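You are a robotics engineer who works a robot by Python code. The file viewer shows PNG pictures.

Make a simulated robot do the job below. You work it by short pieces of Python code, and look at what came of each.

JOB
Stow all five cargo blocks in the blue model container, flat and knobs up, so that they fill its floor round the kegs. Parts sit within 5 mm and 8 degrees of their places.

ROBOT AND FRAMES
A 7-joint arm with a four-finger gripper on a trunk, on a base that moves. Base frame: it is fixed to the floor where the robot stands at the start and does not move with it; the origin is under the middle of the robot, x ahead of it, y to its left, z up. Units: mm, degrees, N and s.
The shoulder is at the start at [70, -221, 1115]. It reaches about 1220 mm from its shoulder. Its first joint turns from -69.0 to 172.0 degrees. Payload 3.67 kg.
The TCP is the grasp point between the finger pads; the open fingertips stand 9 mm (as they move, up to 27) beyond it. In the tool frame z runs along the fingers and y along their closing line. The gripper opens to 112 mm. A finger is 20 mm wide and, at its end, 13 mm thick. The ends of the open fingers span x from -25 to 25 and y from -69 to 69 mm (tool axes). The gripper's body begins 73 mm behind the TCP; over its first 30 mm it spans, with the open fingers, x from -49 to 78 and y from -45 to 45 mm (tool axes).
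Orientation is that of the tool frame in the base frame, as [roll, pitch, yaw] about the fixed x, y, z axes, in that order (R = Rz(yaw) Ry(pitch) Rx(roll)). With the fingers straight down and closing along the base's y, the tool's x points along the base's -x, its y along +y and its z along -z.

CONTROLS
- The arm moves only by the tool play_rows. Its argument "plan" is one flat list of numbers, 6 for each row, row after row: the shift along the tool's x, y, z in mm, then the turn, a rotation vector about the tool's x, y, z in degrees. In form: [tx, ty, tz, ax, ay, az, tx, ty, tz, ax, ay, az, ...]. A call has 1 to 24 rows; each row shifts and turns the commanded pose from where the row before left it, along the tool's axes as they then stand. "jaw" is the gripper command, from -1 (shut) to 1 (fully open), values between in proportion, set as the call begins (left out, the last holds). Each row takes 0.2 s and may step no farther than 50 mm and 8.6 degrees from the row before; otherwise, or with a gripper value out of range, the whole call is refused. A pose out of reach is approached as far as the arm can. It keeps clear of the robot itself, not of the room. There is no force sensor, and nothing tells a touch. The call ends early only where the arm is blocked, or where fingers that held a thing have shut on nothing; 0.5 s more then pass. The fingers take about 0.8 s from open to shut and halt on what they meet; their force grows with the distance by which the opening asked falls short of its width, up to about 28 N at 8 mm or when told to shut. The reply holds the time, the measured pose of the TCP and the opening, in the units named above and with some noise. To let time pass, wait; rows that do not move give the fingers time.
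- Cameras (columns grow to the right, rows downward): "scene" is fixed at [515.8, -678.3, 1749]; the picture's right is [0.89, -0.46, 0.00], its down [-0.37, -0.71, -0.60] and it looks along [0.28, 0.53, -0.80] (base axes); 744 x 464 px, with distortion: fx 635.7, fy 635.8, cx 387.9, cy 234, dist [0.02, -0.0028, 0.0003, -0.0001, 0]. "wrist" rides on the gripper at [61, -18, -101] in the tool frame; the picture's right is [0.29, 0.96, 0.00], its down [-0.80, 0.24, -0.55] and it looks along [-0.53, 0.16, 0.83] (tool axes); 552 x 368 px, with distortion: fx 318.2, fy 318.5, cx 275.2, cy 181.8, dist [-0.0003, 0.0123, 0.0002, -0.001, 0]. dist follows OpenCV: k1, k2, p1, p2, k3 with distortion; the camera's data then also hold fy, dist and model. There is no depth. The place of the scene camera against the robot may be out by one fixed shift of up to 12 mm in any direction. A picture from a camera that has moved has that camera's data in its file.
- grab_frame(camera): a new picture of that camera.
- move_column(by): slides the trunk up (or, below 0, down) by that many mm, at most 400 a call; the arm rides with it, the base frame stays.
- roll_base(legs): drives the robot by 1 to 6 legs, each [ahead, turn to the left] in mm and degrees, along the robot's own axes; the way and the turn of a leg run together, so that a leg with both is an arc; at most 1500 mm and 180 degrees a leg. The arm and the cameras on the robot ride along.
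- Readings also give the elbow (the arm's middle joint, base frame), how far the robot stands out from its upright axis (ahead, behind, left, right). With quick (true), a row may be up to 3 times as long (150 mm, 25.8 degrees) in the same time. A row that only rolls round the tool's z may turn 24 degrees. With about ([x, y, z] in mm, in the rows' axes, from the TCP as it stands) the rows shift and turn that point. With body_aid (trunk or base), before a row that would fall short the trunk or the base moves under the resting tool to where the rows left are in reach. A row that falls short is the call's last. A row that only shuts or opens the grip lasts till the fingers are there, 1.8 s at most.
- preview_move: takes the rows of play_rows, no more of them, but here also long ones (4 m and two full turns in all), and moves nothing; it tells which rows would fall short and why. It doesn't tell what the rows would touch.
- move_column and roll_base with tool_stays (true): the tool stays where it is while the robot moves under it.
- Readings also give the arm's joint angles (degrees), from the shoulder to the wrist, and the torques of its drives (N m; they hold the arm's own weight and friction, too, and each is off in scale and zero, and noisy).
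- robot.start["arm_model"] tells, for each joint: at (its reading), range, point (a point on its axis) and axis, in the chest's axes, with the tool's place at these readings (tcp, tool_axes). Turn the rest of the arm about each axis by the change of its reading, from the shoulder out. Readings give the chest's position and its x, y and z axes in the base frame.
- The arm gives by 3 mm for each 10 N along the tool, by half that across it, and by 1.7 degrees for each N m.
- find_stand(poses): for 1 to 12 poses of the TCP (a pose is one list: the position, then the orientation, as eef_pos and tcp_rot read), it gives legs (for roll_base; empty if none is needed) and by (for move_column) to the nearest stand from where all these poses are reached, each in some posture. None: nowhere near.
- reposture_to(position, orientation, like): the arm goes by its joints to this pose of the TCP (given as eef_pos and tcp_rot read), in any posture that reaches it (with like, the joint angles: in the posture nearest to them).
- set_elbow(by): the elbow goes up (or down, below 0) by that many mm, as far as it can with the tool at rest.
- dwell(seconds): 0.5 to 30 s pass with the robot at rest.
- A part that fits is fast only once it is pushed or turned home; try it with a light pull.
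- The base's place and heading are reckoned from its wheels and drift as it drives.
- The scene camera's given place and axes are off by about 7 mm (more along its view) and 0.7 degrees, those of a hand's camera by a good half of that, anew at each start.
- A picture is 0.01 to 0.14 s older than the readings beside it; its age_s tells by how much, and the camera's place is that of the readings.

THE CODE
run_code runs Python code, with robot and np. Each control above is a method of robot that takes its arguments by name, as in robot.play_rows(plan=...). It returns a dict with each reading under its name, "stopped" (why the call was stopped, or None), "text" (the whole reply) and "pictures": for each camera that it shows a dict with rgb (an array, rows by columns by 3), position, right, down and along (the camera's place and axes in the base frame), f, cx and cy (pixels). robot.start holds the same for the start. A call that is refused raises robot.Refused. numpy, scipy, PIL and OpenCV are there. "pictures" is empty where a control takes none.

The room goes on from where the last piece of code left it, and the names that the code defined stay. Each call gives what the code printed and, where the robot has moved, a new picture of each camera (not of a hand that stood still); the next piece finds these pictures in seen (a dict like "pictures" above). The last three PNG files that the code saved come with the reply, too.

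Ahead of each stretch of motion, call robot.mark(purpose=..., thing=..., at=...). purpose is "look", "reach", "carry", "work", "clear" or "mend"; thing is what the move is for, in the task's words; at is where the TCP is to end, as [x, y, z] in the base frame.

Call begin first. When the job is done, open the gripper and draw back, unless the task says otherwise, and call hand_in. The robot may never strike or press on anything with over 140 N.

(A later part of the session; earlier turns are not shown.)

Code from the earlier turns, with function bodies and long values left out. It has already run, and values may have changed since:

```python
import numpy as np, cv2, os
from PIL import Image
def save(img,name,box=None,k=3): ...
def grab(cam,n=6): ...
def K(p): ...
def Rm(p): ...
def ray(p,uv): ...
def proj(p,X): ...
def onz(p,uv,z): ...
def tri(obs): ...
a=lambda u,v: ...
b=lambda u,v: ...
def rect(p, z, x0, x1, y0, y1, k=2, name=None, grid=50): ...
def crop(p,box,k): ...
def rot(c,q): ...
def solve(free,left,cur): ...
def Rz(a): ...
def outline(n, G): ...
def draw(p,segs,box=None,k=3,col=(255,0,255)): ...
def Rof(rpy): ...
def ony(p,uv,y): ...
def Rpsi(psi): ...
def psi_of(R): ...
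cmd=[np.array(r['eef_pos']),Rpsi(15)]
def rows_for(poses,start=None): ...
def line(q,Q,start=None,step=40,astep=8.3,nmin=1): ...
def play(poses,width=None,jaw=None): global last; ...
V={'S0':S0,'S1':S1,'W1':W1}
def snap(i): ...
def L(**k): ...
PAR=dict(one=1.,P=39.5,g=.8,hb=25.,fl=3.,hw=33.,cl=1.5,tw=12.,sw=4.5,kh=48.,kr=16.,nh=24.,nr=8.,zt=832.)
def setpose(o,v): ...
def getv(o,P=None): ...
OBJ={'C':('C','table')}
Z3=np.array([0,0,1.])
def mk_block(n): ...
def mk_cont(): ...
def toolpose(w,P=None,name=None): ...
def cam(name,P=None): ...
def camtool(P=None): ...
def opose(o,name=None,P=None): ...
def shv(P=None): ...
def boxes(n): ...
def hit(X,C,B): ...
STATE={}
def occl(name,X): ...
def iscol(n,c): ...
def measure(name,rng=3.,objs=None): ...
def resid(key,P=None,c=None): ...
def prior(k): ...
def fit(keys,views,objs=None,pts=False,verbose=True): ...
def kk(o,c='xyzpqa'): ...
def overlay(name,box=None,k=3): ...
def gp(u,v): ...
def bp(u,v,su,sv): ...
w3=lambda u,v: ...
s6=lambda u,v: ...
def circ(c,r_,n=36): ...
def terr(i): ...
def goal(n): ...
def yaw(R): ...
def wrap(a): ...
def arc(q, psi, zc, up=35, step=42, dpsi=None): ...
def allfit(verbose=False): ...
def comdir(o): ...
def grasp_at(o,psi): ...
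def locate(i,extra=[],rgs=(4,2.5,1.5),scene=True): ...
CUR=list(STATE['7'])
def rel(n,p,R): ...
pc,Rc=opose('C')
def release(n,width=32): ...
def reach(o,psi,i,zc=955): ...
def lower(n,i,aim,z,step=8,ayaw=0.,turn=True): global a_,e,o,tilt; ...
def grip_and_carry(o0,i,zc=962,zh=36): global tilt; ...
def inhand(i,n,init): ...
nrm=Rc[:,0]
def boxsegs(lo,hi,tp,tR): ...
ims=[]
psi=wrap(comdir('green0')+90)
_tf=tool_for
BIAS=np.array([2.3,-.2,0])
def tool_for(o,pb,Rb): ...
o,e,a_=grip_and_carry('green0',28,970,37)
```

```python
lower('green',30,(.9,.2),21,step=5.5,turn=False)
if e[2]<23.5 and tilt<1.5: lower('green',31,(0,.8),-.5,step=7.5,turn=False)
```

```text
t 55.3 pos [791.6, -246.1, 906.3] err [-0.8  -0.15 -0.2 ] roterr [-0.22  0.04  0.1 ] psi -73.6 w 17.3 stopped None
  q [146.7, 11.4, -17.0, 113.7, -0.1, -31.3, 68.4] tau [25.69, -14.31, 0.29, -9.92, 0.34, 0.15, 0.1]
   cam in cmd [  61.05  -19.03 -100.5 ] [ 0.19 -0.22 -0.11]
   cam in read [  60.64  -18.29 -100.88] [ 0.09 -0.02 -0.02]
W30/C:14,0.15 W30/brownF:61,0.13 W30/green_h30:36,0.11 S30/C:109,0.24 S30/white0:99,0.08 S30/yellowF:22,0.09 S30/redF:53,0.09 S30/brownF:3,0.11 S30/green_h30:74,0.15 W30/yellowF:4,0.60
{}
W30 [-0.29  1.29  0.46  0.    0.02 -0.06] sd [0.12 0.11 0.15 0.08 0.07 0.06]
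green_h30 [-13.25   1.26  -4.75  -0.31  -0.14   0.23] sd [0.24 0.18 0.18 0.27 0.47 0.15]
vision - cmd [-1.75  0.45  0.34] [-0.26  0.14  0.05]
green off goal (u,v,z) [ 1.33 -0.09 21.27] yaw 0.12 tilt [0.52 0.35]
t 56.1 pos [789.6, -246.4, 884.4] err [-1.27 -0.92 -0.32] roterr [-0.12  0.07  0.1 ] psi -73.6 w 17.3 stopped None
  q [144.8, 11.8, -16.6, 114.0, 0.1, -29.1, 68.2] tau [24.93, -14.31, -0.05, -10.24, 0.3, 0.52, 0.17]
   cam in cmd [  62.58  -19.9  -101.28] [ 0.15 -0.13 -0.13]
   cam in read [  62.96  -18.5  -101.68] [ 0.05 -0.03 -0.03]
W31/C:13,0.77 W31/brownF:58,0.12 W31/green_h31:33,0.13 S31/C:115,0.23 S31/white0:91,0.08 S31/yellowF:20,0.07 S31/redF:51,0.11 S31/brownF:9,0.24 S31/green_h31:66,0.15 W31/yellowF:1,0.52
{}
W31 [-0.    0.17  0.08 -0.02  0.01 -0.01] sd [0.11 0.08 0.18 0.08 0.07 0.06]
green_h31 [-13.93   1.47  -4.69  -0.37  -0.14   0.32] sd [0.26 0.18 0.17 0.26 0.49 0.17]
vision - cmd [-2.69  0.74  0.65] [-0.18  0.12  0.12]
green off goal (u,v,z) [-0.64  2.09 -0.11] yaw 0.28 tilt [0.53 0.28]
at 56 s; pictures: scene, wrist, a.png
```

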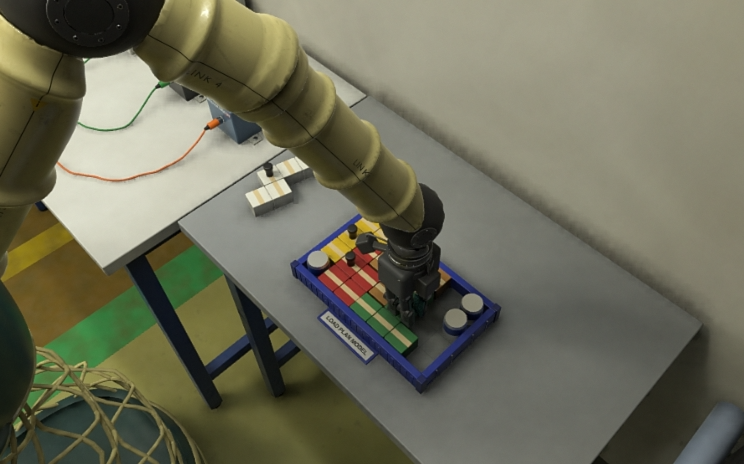

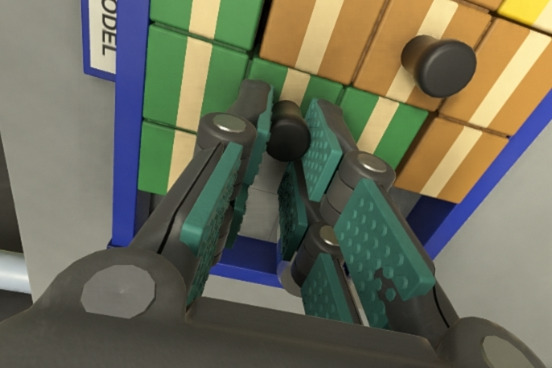

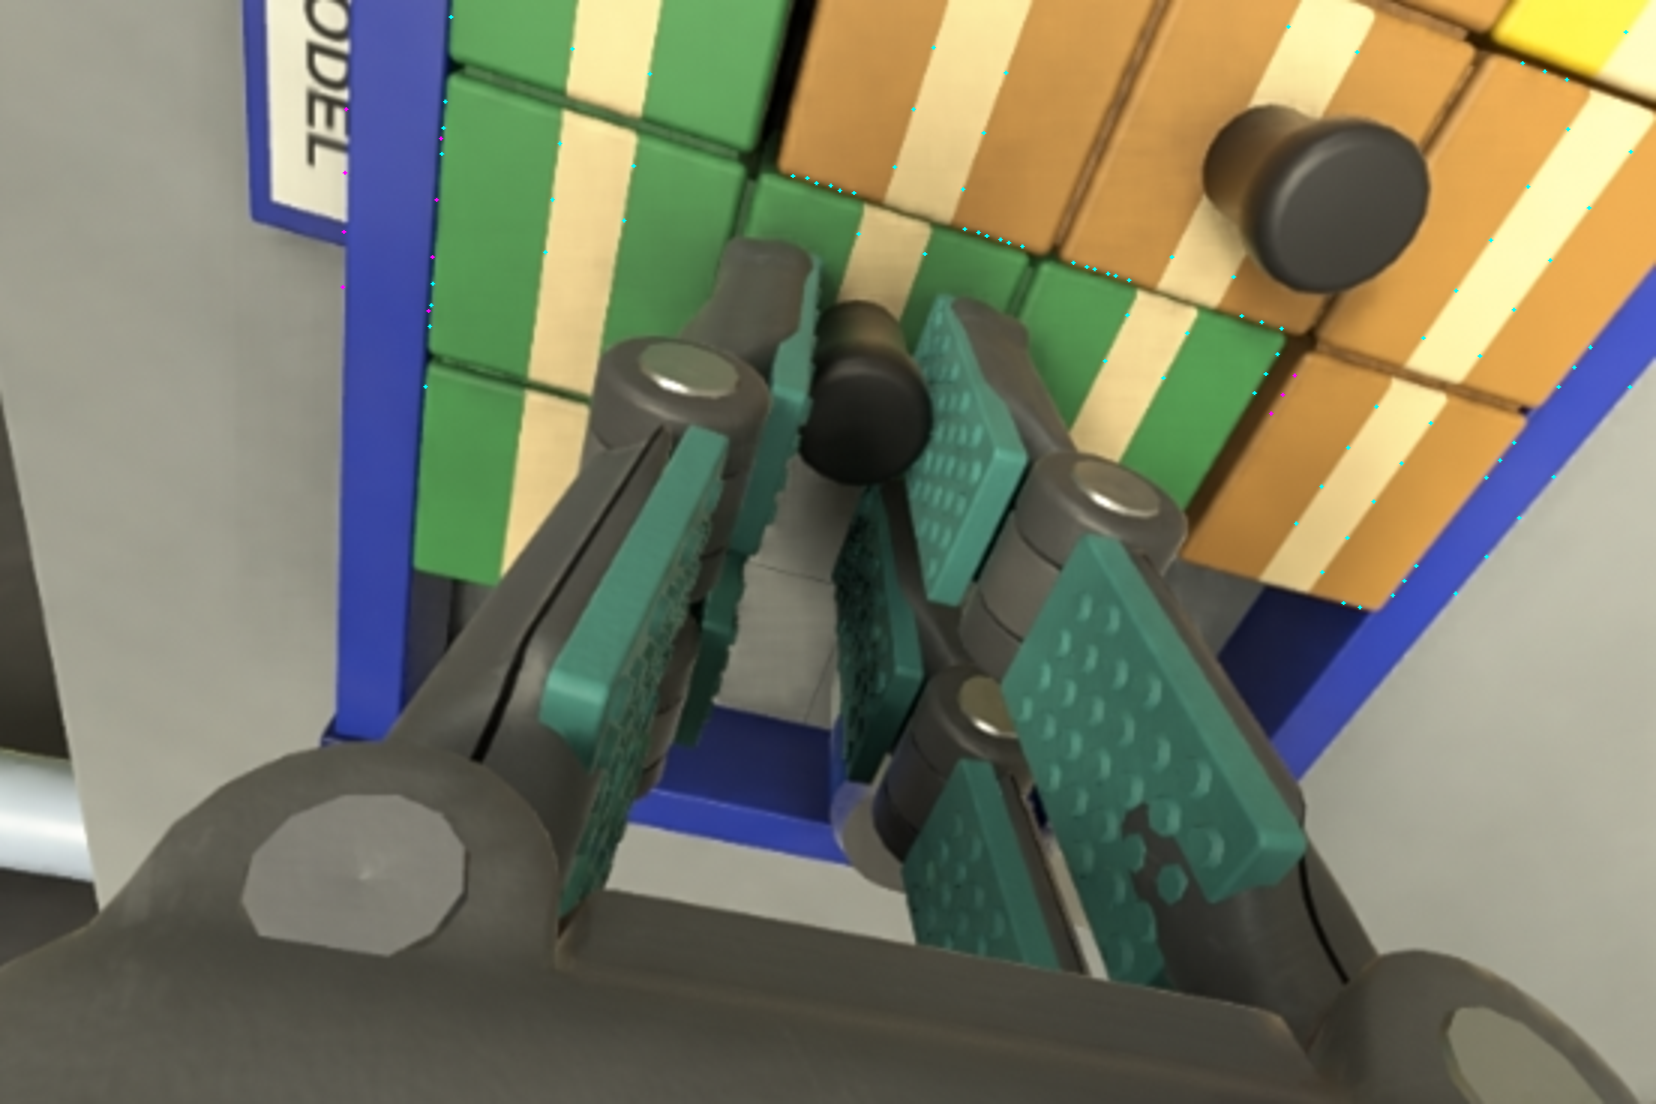

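```python
c=cam('S0');mb=onz(c,[(240,143),(262,127),(217,127)],PAR['zt']);print(mb)
ms=np.vstack([onz(c,[(269,59),(264,82),(228,104)],z) for z in(900,930,950)]);print(ms)
assert np.linalg.norm(np.vstack([mb,ms[:6]])[:,:2]-[727,189],axis=1).min()>45
release('green')
psi=wrap(comdir('white0')-90)
_ga=grasp_at
def grasp_at(o,psi): return _ga(o,psi)+[1.5,0,0]
kt=reach('white0',psi,32)
```

```text
[[693.76 279.87 819.28]
 [750.74 302.21 819.28]
 [668.   346.88 819.28]]
[[819.51 400.62 900.  ]
 [782.92 337.14 900.  ]
 [695.97 309.32 900.  ]
 [809.01 362.5  930.  ]
 [773.7  301.26 930.  ]
 [689.82 274.41 930.  ]
 [802.01 337.09 950.  ]
 [767.56 277.33 950.  ]
 [685.71 251.14 950.  ]]
t 56.7 pos [789.5, -246.7, 884.5] err [-1.37 -1.22 -0.22] roterr [-0.03  0.1  -0.  ] psi -73.7 w 31.7 stopped None
  q [144.8, 11.9, -16.6, 114.0, 0.1, -29.1, 68.1] tau [24.47, -13.48, 0.16, -8.72, 0.32, 0.49, 0.06]
17 every row is in reach [699.29 133.19 877.07] -133.52536945731924
t 61.1 pos [699.1, 132.0, 877.5] err [-0.19 -1.19  0.43] roterr [0.14 0.15 0.13] psi -133.4 w 31.9 stopped None
  q [144.4, -13.4, 11.5, 114.2, 8.6, -28.5, 157.9] tau [25.26, 12.7, -0.87, -9.0, 0.4, -0.02, 0.09]
   cam in cmd [  59.81  -19.97 -102.23] [ 0.14 -0.02 -0.16]
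   cam in read [  60.84  -20.87 -101.73] [-0.06 -0.02 -0.03]
W32/white0:64,0.17 S32/C:155,0.11 S32/white0:75,0.09 S32/yellowF:102,0.07 S32/redF:99,0.13 S32/brownF:114,0.07 S32/greenF:121,0.09
{}
W32 [ 1.63  0.08 -0.28 -0.    0.    0.06] sd [0.09 0.12 0.15 0.09 0.07 0.06]
greenF [ 788.63 -230.56    0.      0.      0.    -73.49] sd [0.16 0.29 0.   0.   0.   0.23]
vision - cmd [-1.03  0.84  1.13] [0.08 0.12 0.22]
knob top in tool [14.07  0.3   5.12]
yellow off goal (u,v,z) [0.73 0.3  0.  ] yaw -0.29 tilt [0. 0.]
red off goal (u,v,z) [-0.64  0.66  0.  ] yaw -0.13 tilt [0. 0.]
brown off goal (u,v,z) [1.4  0.54 0.  ] yaw 0.00 tilt [0. 0.]
green off goal (u,v,z) [2.85 1.91 0.  ] yaw 0.04 tilt [0. 0.]
at 61 s; pictures: scene, wrist, a.png, b.png
```

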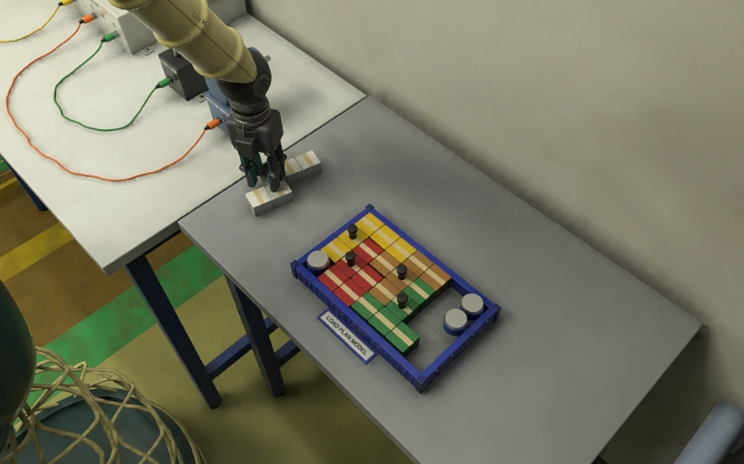

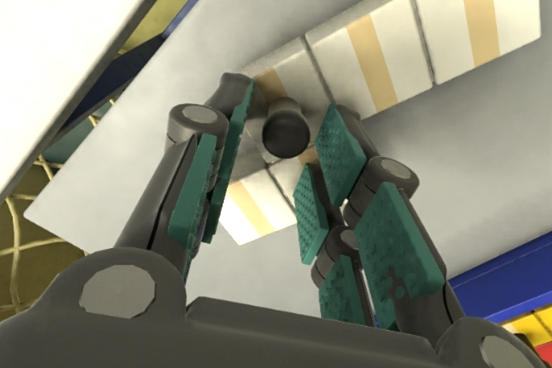

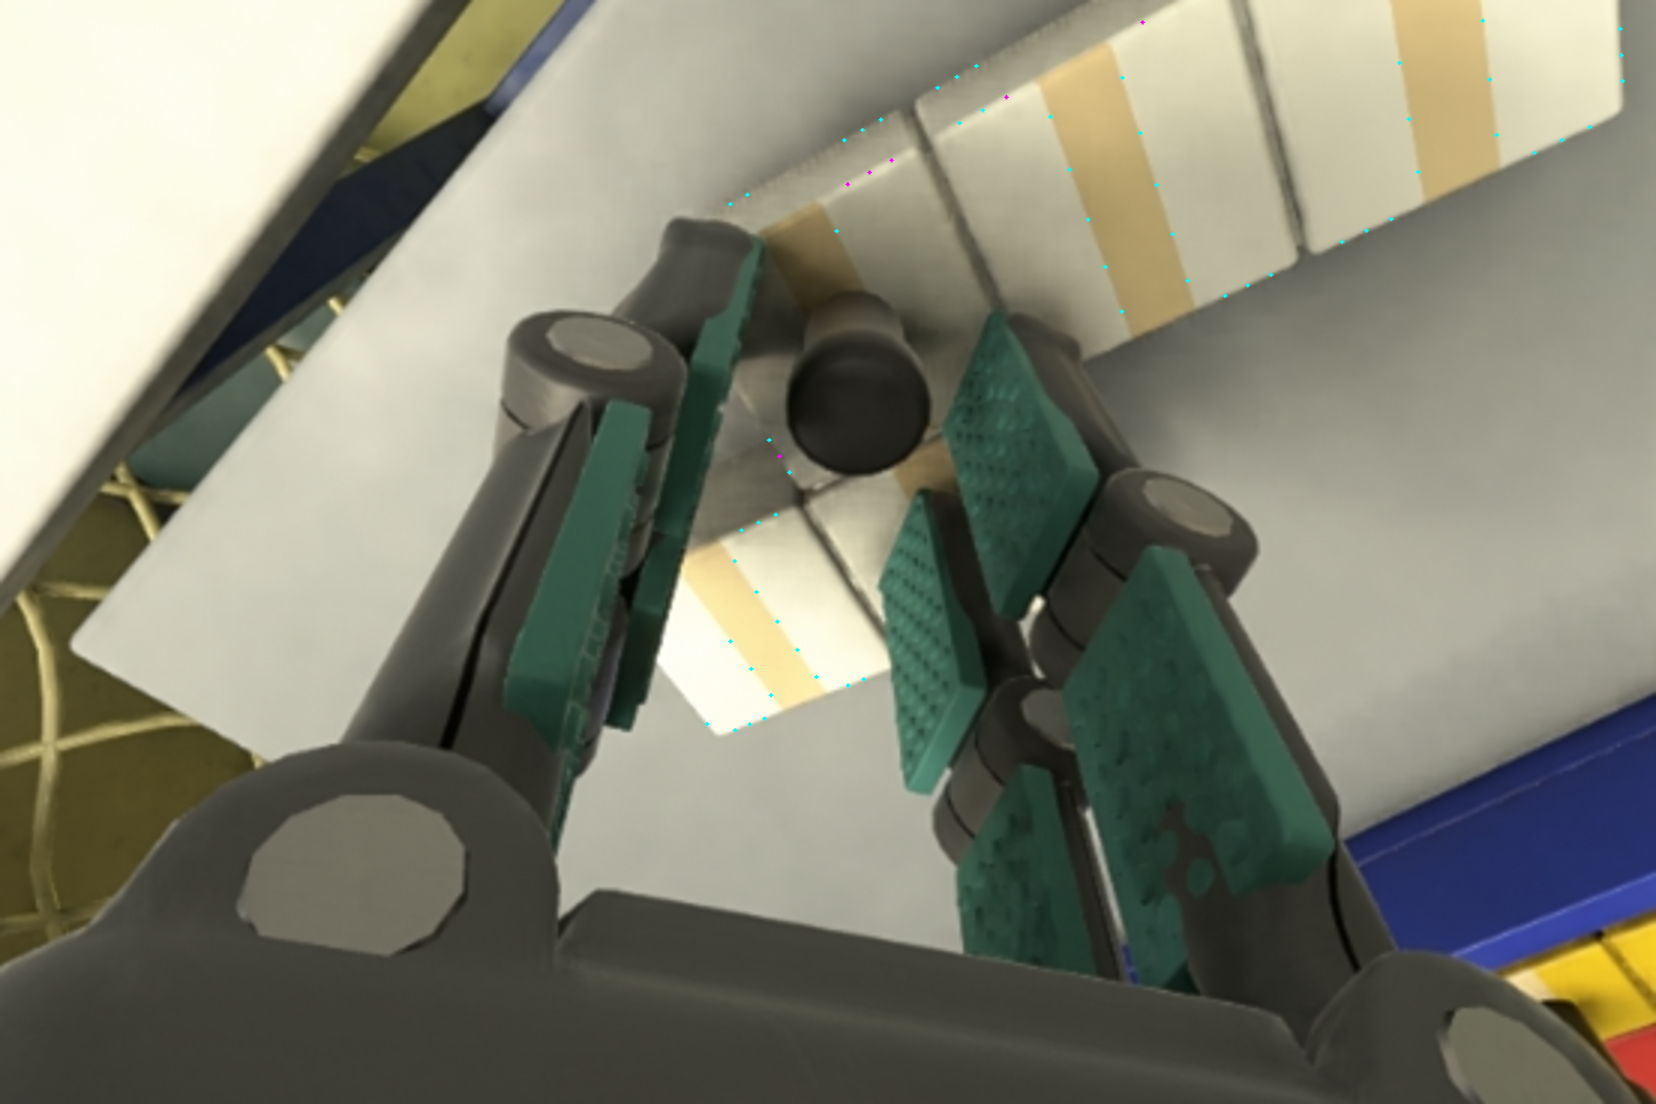

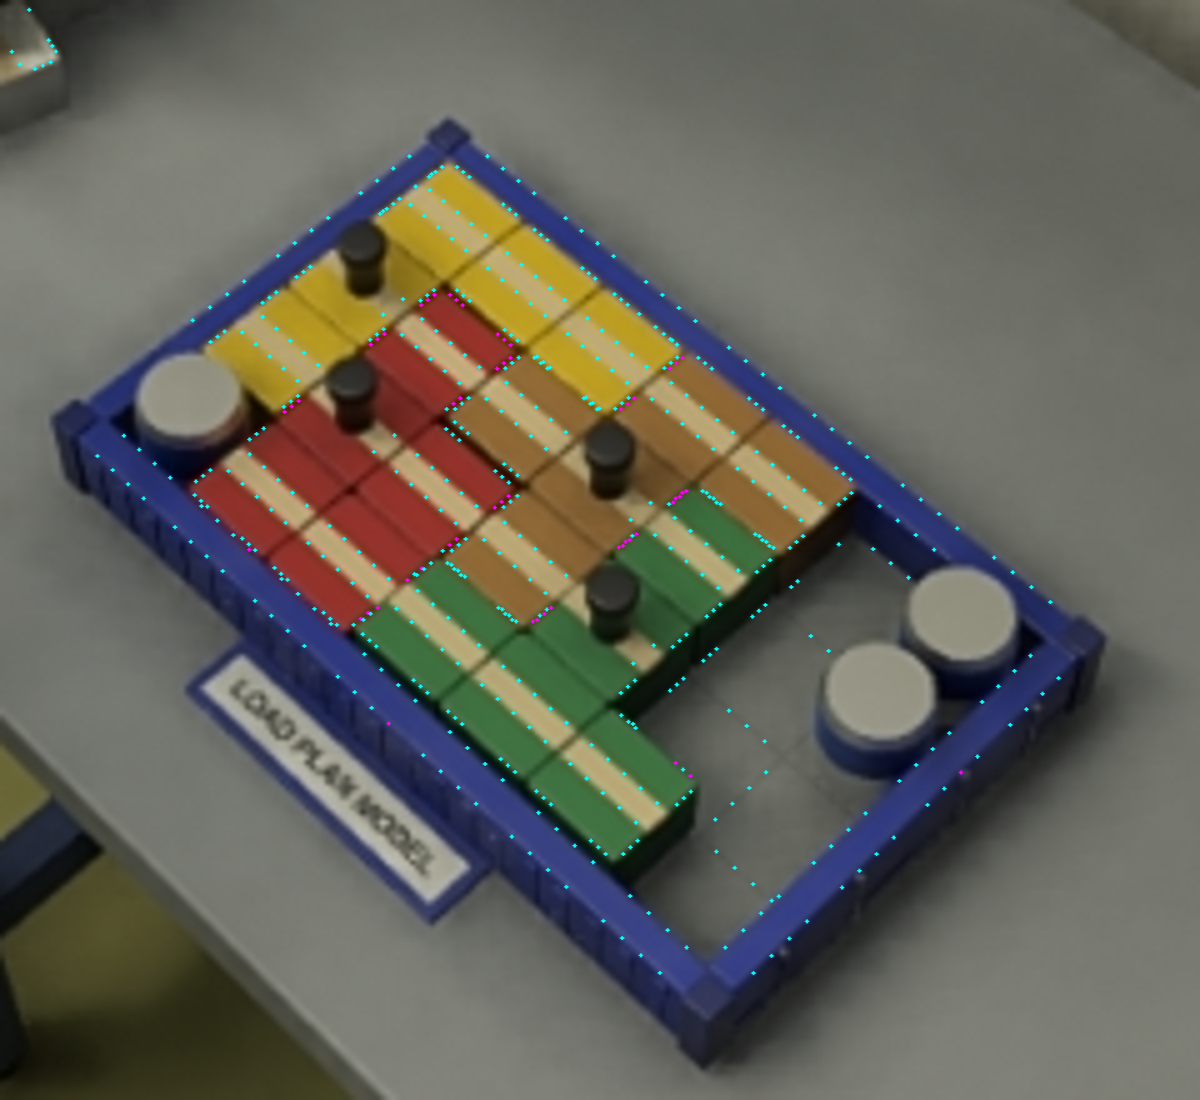

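```python
n='white';psi=psi_of(cmd[1])
play([(cmd[0].copy(),cmd[1].copy())],jaw=-1);snap(33)
oh='white_h33';OBJ[oh]=(n,'hand');setpose(oh,[-kt[0],.9,-kt[2],0,0,PAR['white0.a']-psi])
STATE['33']=[x for x in CUR if OBJ[x][0]!=n]+[oh]
locate(33,kk(oh,'xyza'),rgs=(4,2.5,1.5))
assert 16.5<last['width']<18.5
g,Rg=goal(n);pc,Rc=opose('C');BIAS=np.array([2.,-.5,0])
tq,tQ=tool_for(oh,g+Rc@[36,32,0],Rg)
path=[(cmd[0]+[0,0,4],cmd[1])]+arc(tq+[0,0,64],psi_of(tQ),972,up=48)+[(tq+[0,0,z],tQ) for z in(54,47)]
print(np.array([p for p,_ in path]))
pv=robot.preview_move(plan=[float(x) for x in rows_for(path).ravel()])['text'];print(len(path),pv)
assert 'every row' in pv
robot.mark(purpose='carry',thing='white cargo block',at=list(map(float,path[-1][0])))
play(path);snap(34)
o,p,R,tp,tR=inhand(34,n,getv(oh));e,a_=rel(n,p,R)
Image.fromarray(overlay('W34')).save('a.png');Image.fromarray(overlay('S34',(280,180,520,400),5)).save('b.png')
```

```text
t 61.9 pos [700.0, 134.0, 878.1] err [0.71 0.81 1.03] roterr [0.21 0.08 0.13] psi -133.4 w 17.3 stopped None
  q [144.3, -13.3, 11.5, 114.1, 8.6, -28.5, 157.9] tau [25.97, 12.28, -0.16, -8.68, 0.32, 0.06, 0.04]
   cam in cmd [  58.85  -18.65 -101.73] [ 0.3   0.07 -0.17]
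   cam in read [  57.99  -18.83 -100.53] [ 0.1  -0.03 -0.04]
W33/white_h33:44,0.19 S33/C:155,0.10 S33/yellowF:102,0.06 S33/redF:99,0.16 S33/brownF:113,0.07 S33/greenF:121,0.10 S33/white_h33:88,0.09
{}
W33 [ 1.87  0.28  0.61 -0.   -0.02  0.02] sd [0.24 0.46 0.48 0.09 0.09 0.09]
white_h33 [-13.78   0.92  -4.51   0.     0.   134.74] sd [0.13 0.18 0.25 0.   0.   0.14]
vision - cmd [-0.57 -0.26  1.37] [0.26 0.15 0.19]
[[ 699.29  133.19  881.07]
 [ 699.29  133.19  893.87]
 [ 699.29  133.19  925.07]
 [ 705.07  114.87  945.44]
 [ 713.82   87.11  955.33]
 [ 723.57   56.2   961.9 ]
 [ 734.22   22.44  966.62]
 [ 745.61  -13.66  969.9 ]
 [ 757.42  -51.12  971.87]
 [ 769.24  -88.61  972.59]
 [ 780.67 -124.85  972.11]
 [ 791.4  -158.87  970.45]
 [ 801.31 -190.29  967.48]
 [ 810.44 -219.25  962.51]
 [ 817.89 -242.87  949.27]
 [ 817.89 -242.87  939.27]
 [ 817.89 -242.87  932.27]]
17 every row is in reach
t 65.8 pos [816.3, -245.4, 932.0] err [-1.59 -2.53 -0.27] roterr [ 0.05  0.31 -0.12] psi -118.4 w 17.3 stopped None
  q [148.8, 17.6, -11.8, 109.7, -14.3, -36.9, 125.4] tau [26.09, -18.45, 3.25, -10.91, 0.45, 0.01, 0.1]
   cam in cmd [ 59.62 -17.65 -99.83] [ 0.33 -0.15  0.03]
   cam in read [  62.4   -18.1  -100.12] [ 0.03 -0.05 -0.09]
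W34/C:16,0.43 W34/redF:12,0.29 W34/brownF:28,0.35 W34/greenF:56,0.19 W34/white_h34:45,0.22 S34/C:119,0.12 S34/yellowF:73,0.07 S34/redF:99,0.13 S34/brownF:49,0.11 S34/greenF:76,0.21 S34/white_h34:50,0.23
{}
W34 [ 0.2   1.36 -0.29  0.06  0.04 -0.04] sd [0.14 0.14 0.2  0.08 0.08 0.06]
white_h34 [-14.08   0.8   -4.25   0.1   -0.48 134.71] sd [0.28 0.29 0.45 0.49 0.41 0.13]
vision - cmd [-1.21  0.13 -1.2 ] [ 0.08  0.41 -0.07]
white off goal (u,v,z) [36.17 31.5  46.03] yaw -0.10 tilt [0.63 0.23]
at 66 s; pictures: scene, wrist, a.png, b.png
```

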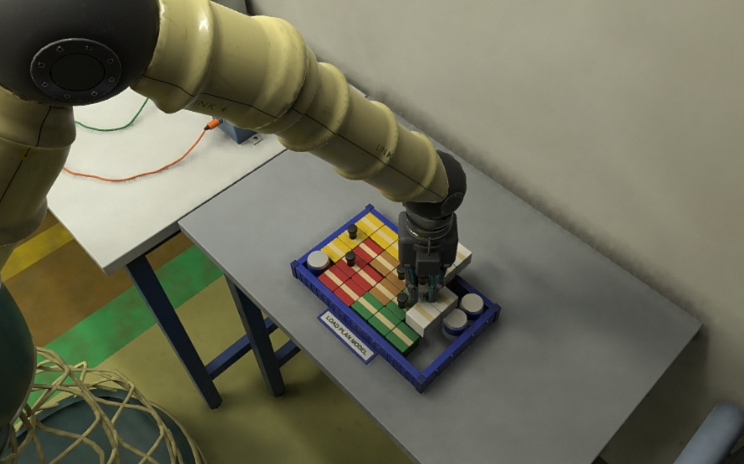

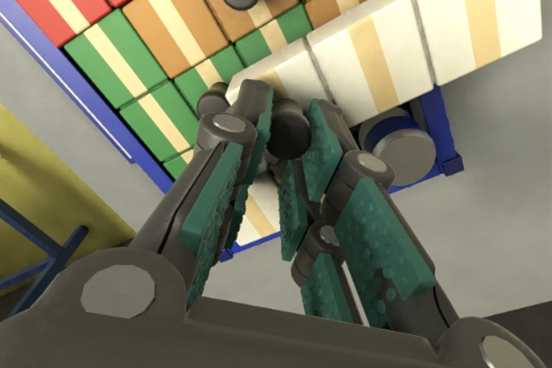

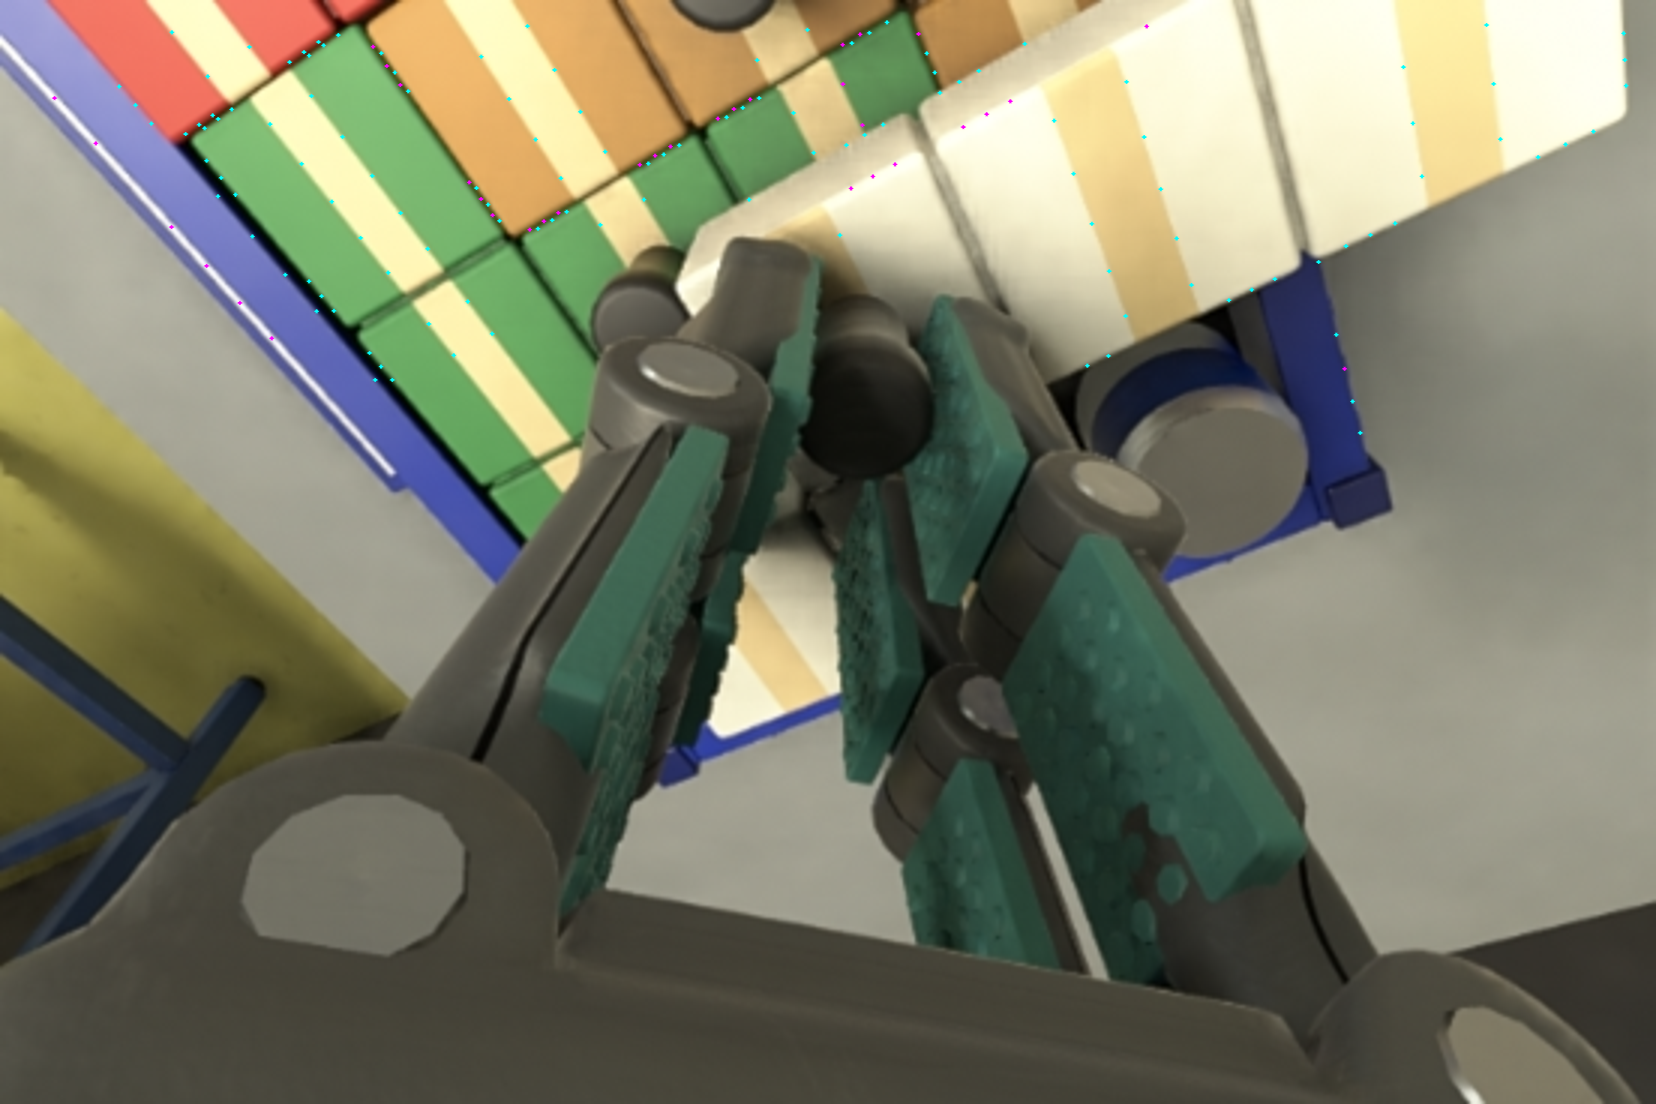

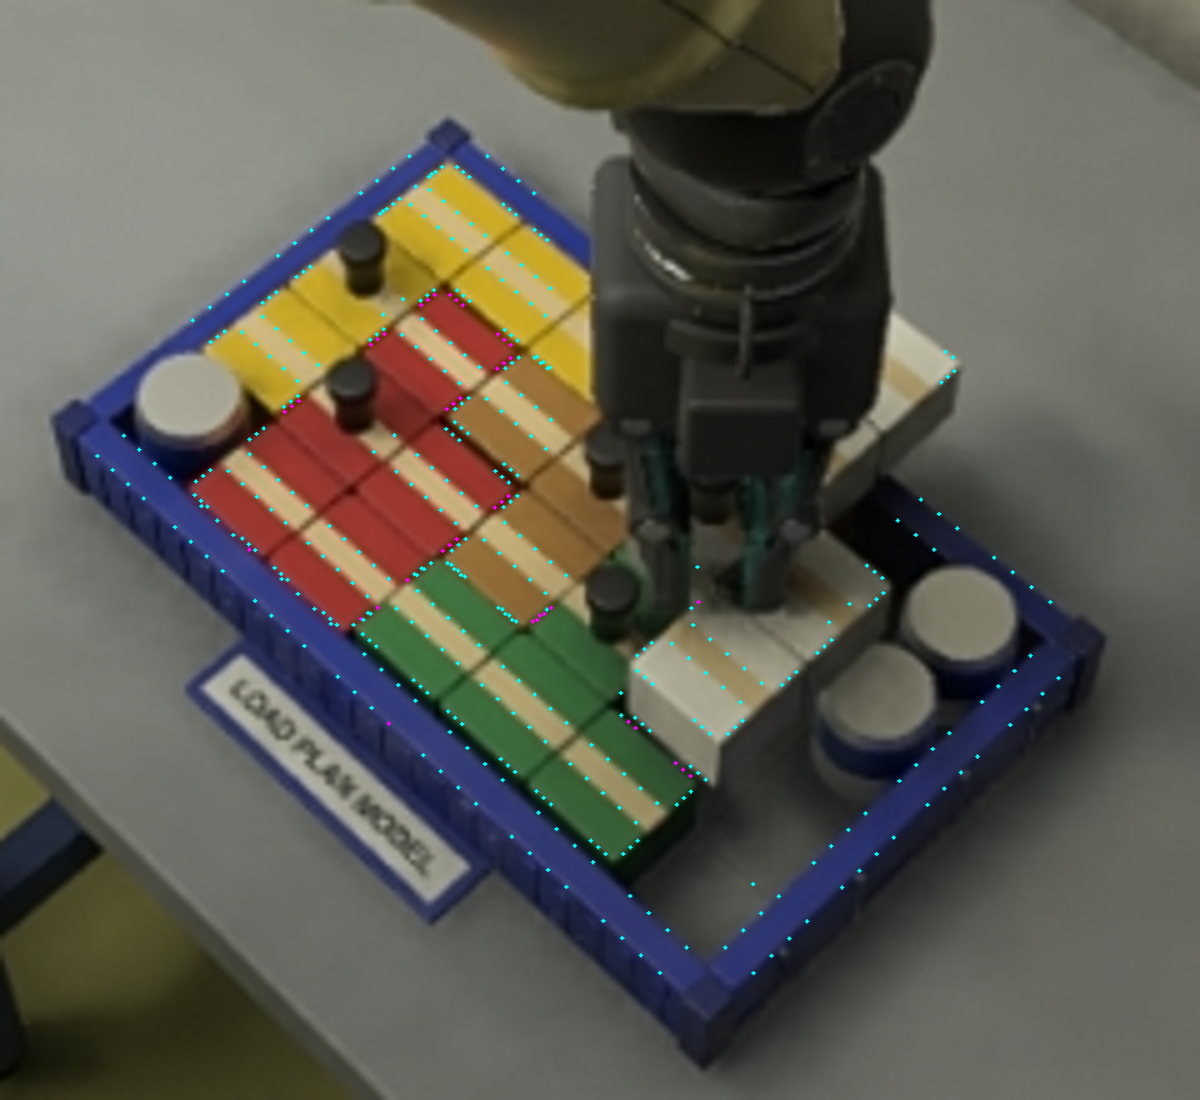

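```python
q=cmd[0]+Rc@[27.8-e[0],0,.7]
robot.mark(purpose='mend',thing='green cargo block',at=list(map(float,q)))
play(line(q,cmd[1],step=3));snap(35)
g0=getv('greenF').copy();res=[]
for du in(0,-1.5,-3,-4):
    setpose('greenF',g0+np.r_[Rc[:2,0]*du,0,0,0,0]);STATE['35']=[x for x in CUR if OBJ[x][0]!='white']+[o]
    for rg in(2,1.5):
        measure('S35',rg,['greenF']);fit(kk('greenF','xya'),['S35'],['greenF'],verbose=False)
    res.append(((np.abs(resid(('S35','greenF')))<.3).sum(),getv('greenF')));print(res[-1])
setpose('greenF',max(res,key=lambda r_:r_[0])[1])
o,p,R,tp,tR=inhand(35,'white',getv(o))
locate(35,kk(o)+kk('greenF','xya'),rgs=(1.5,));p,R=opose(o,'W35');e,a_=rel('white',p,R);rel('green',*opose('greenF'))
Image.fromarray(overlay('W35')).save('a.png')
```

```text
t 66.6 pos [809.0, -246.5, 932.8] err [-0.87 -1.26 -0.17] roterr [ 0.09  0.18 -0.02] psi -118.3 w 17.3 stopped None
  q [149.5, 17.5, -12.3, 110.8, -14.3, -36.4, 125.3] tau [25.41, -18.5, 2.89, -11.15, 0.28, -0.13, 0.14]
   cam in cmd [  60.5   -19.34 -101.33] [ 0.23 -0.1   0.05]
   cam in read [  62.01  -19.55 -101.43] [ 0.03 -0.1   0.03]
(np.int64(55), array([ 787.12, -231.6 ,    0.  ,    0.  ,    0.  ,  -73.56]))
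(np.int64(55), array([ 787.12, -231.6 ,    0.  ,    0.  ,    0.  ,  -73.56]))
(np.int64(56), array([ 787.12, -231.59,    0.  ,    0.  ,    0.  ,  -73.56]))
(np.int64(56), array([ 787.12, -231.59,    0.  ,    0.  ,    0.  ,  -73.56]))
S35/greenF:68,0.13 W35/C:18,0.94 W35/brownF:25,0.19 W35/greenF:54,0.35 W35/white_h35:45,0.14 S35/C:119,0.23 S35/yellowF:65,0.07 S35/redF:99,0.13 S35/brownF:45,0.12 S35/white_h35:53,0.10 W35/redF:10,0.54
{}
W35 [ 1.78  0.59 -0.63  0.04 -0.05 -0.04] sd [0.15 0.14 0.25 0.09 0.08 0.06]
white_h35 [-13.89   0.93  -4.41   0.03  -0.28 134.75] sd [0.27 0.28 0.44 0.48 0.4  0.12]
vision - cmd [-0.53  0.94 -0.07] [ 0.07  0.2  -0.09]
S35/greenF:68,0.19 W35/C:18,0.65 W35/brownF:25,0.06 W35/greenF:54,0.13 W35/white_h35:45,0.14 S35/C:119,0.23 S35/yellowF:65,0.07 S35/redF:99,0.13 S35/brownF:45,0.12 S35/white_h35:53,0.11 W35/redF:10,0.56
{}
W35 [ 1.74  0.56 -0.55  0.02 -0.02 -0.04] sd [0.14 0.15 0.23 0.09 0.08 0.07]
white_h35 [-13.89   0.93  -4.41   0.04  -0.29 134.75] sd [0.27 0.28 0.44 0.48 0.4  0.13]
greenF [ 786.81 -231.72    0.      0.      0.    -73.51] sd [0.1  0.14 0.   0.   0.   0.13]
vision - cmd [-0.56  0.91  0.01] [ 0.04  0.23 -0.08]
white off goal (u,v,z) [28.85 31.93 47.79] yaw -0.07 tilt [0.39 0.12]
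green off goal (u,v,z) [0.78 1.31 0.  ] yaw 0.03 tilt [0. 0.]
at 67 s; pictures: scene, wrist, a.png
```

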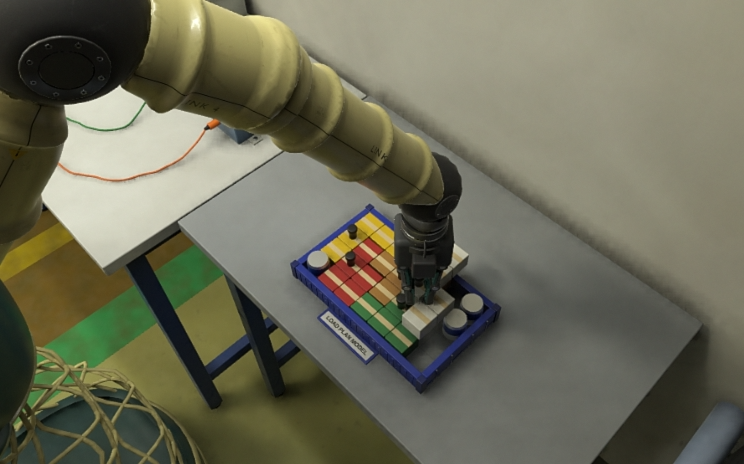

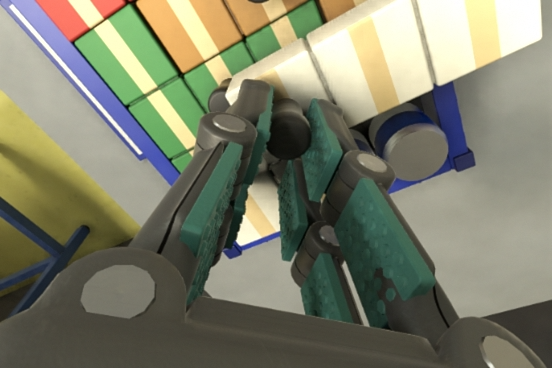

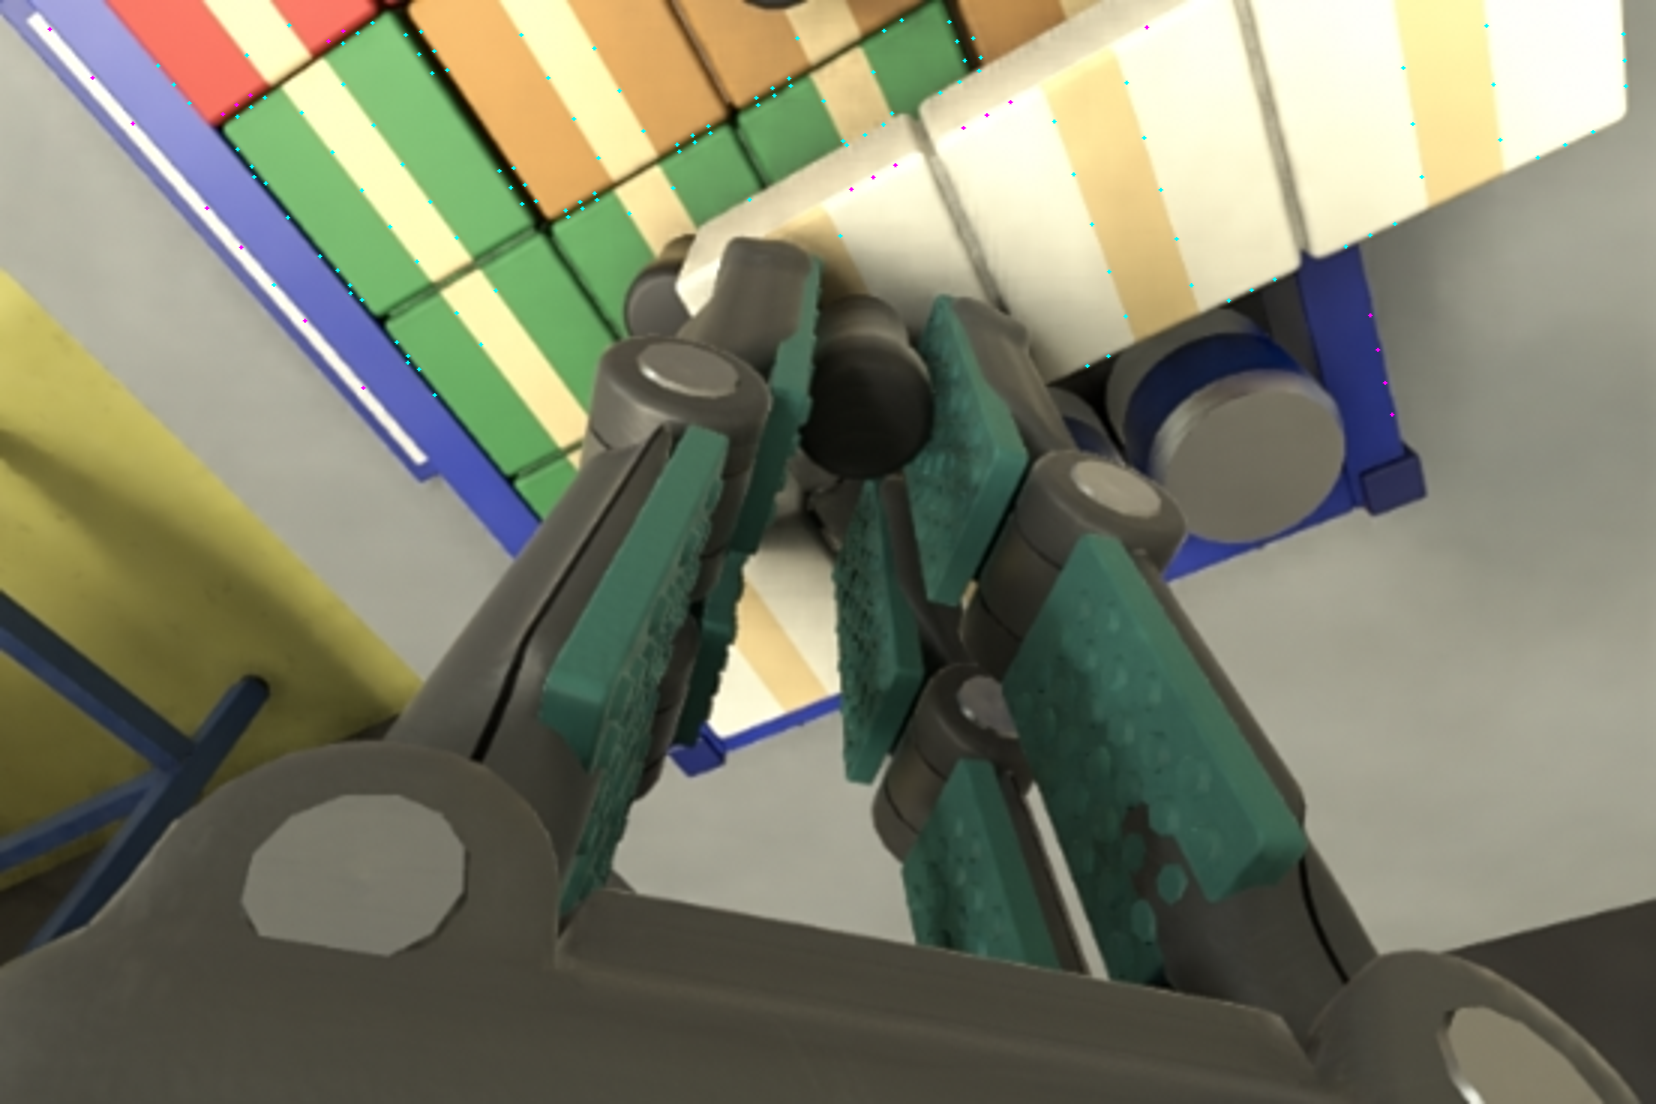

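```python
path=[(cmd[0]+Rc@(np.array(w_)-e),cmd[1]) for w_ in[(28.1,31.9,47.8),(30.5,29,48),(31,18,48.5),(26,7,48.5),(13,1.5,48.5),(4,.3,48),(.3,.3,47.5)]]
robot.mark(purpose='carry',thing='white cargo block',at=list(map(float,path[-1][0]-[0,0,47.5])))
play(path);snap(36)
o,p,R,tp,tR=inhand(36,'white',getv(o))
locate(36,kk(o)+kk('greenF','xya'),rgs=(2,1.5,));p,R=opose(o,'W36');e,a_=rel('white',p,R);rel('green',*opose('greenF'))
Image.fromarray(overlay('W36')).save('a.png');Image.fromarray(overlay('S36',(280,180,520,400),5)).save('b.png')
```

```text
t 68.4 pos [790.6, -285.0, 931.7] err [-0.85 -1.34 -0.98] roterr [ 0.01  0.22 -0.02] psi -118.3 w 17.3 stopped None
  q [151.7, 19.8, -15.5, 113.0, -16.2, -35.4, 123.4] tau [23.97, -22.64, 3.86, -11.75, 0.43, -0.03, 0.2]
   cam in cmd [  59.67  -19.45 -100.62] [ 0.24 -0.08  0.11]
   cam in read [  61.07  -19.7  -101.64] [0.04 0.02 0.09]
W36/C:16,0.27 W36/greenF:30,0.18 W36/white_h36:45,0.15 S36/C:105,0.23 S36/yellowF:59,0.10 S36/redF:99,0.14 S36/brownF:42,0.12 S36/greenF:59,0.33 S36/white_h36:48,0.16
{}
W36 [ 1.47  0.72 -1.15  0.03  0.02  0.01] sd [0.18 0.16 0.26 0.09 0.08 0.07]
white_h36 [-14.47   0.43  -3.96   0.29  -0.87 134.52] sd [0.22 0.21 0.46 0.39 0.36 0.12]
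vision - cmd [-1.39  0.43 -1.31] [ 0.07  0.26 -0.1 ]
W36/C:18,0.67 W36/greenF:30,0.18 W36/white_h36:45,0.23 S36/C:105,0.23 S36/yellowF:59,0.10 S36/redF:99,0.14 S36/brownF:42,0.12 S36/greenF:59,0.09 S36/white_h36:48,0.19
{}
W36 [ 1.11  0.77 -0.78  0.04  0.04  0.03] sd [0.2  0.26 0.26 0.09 0.08 0.08]
white_h36 [-14.46   0.47  -4.03   0.36  -0.93 134.58] sd [0.26 0.24 0.52 0.47 0.42 0.14]
greenF [ 786.13 -231.81    0.      0.      0.    -73.47] sd [0.16 0.22 0.   0.   0.   0.19]
vision - cmd [-1.75  0.48 -0.94] [ 0.07  0.29 -0.07]
white off goal (u,v,z) [-1.15  0.36 46.93] yaw -0.24 tilt [0.65 0.76]
green off goal (u,v,z) [0.1  1.42 0.  ] yaw 0.06 tilt [0. 0.]
at 68 s; pictures: scene, wrist, a.png, b.png
```

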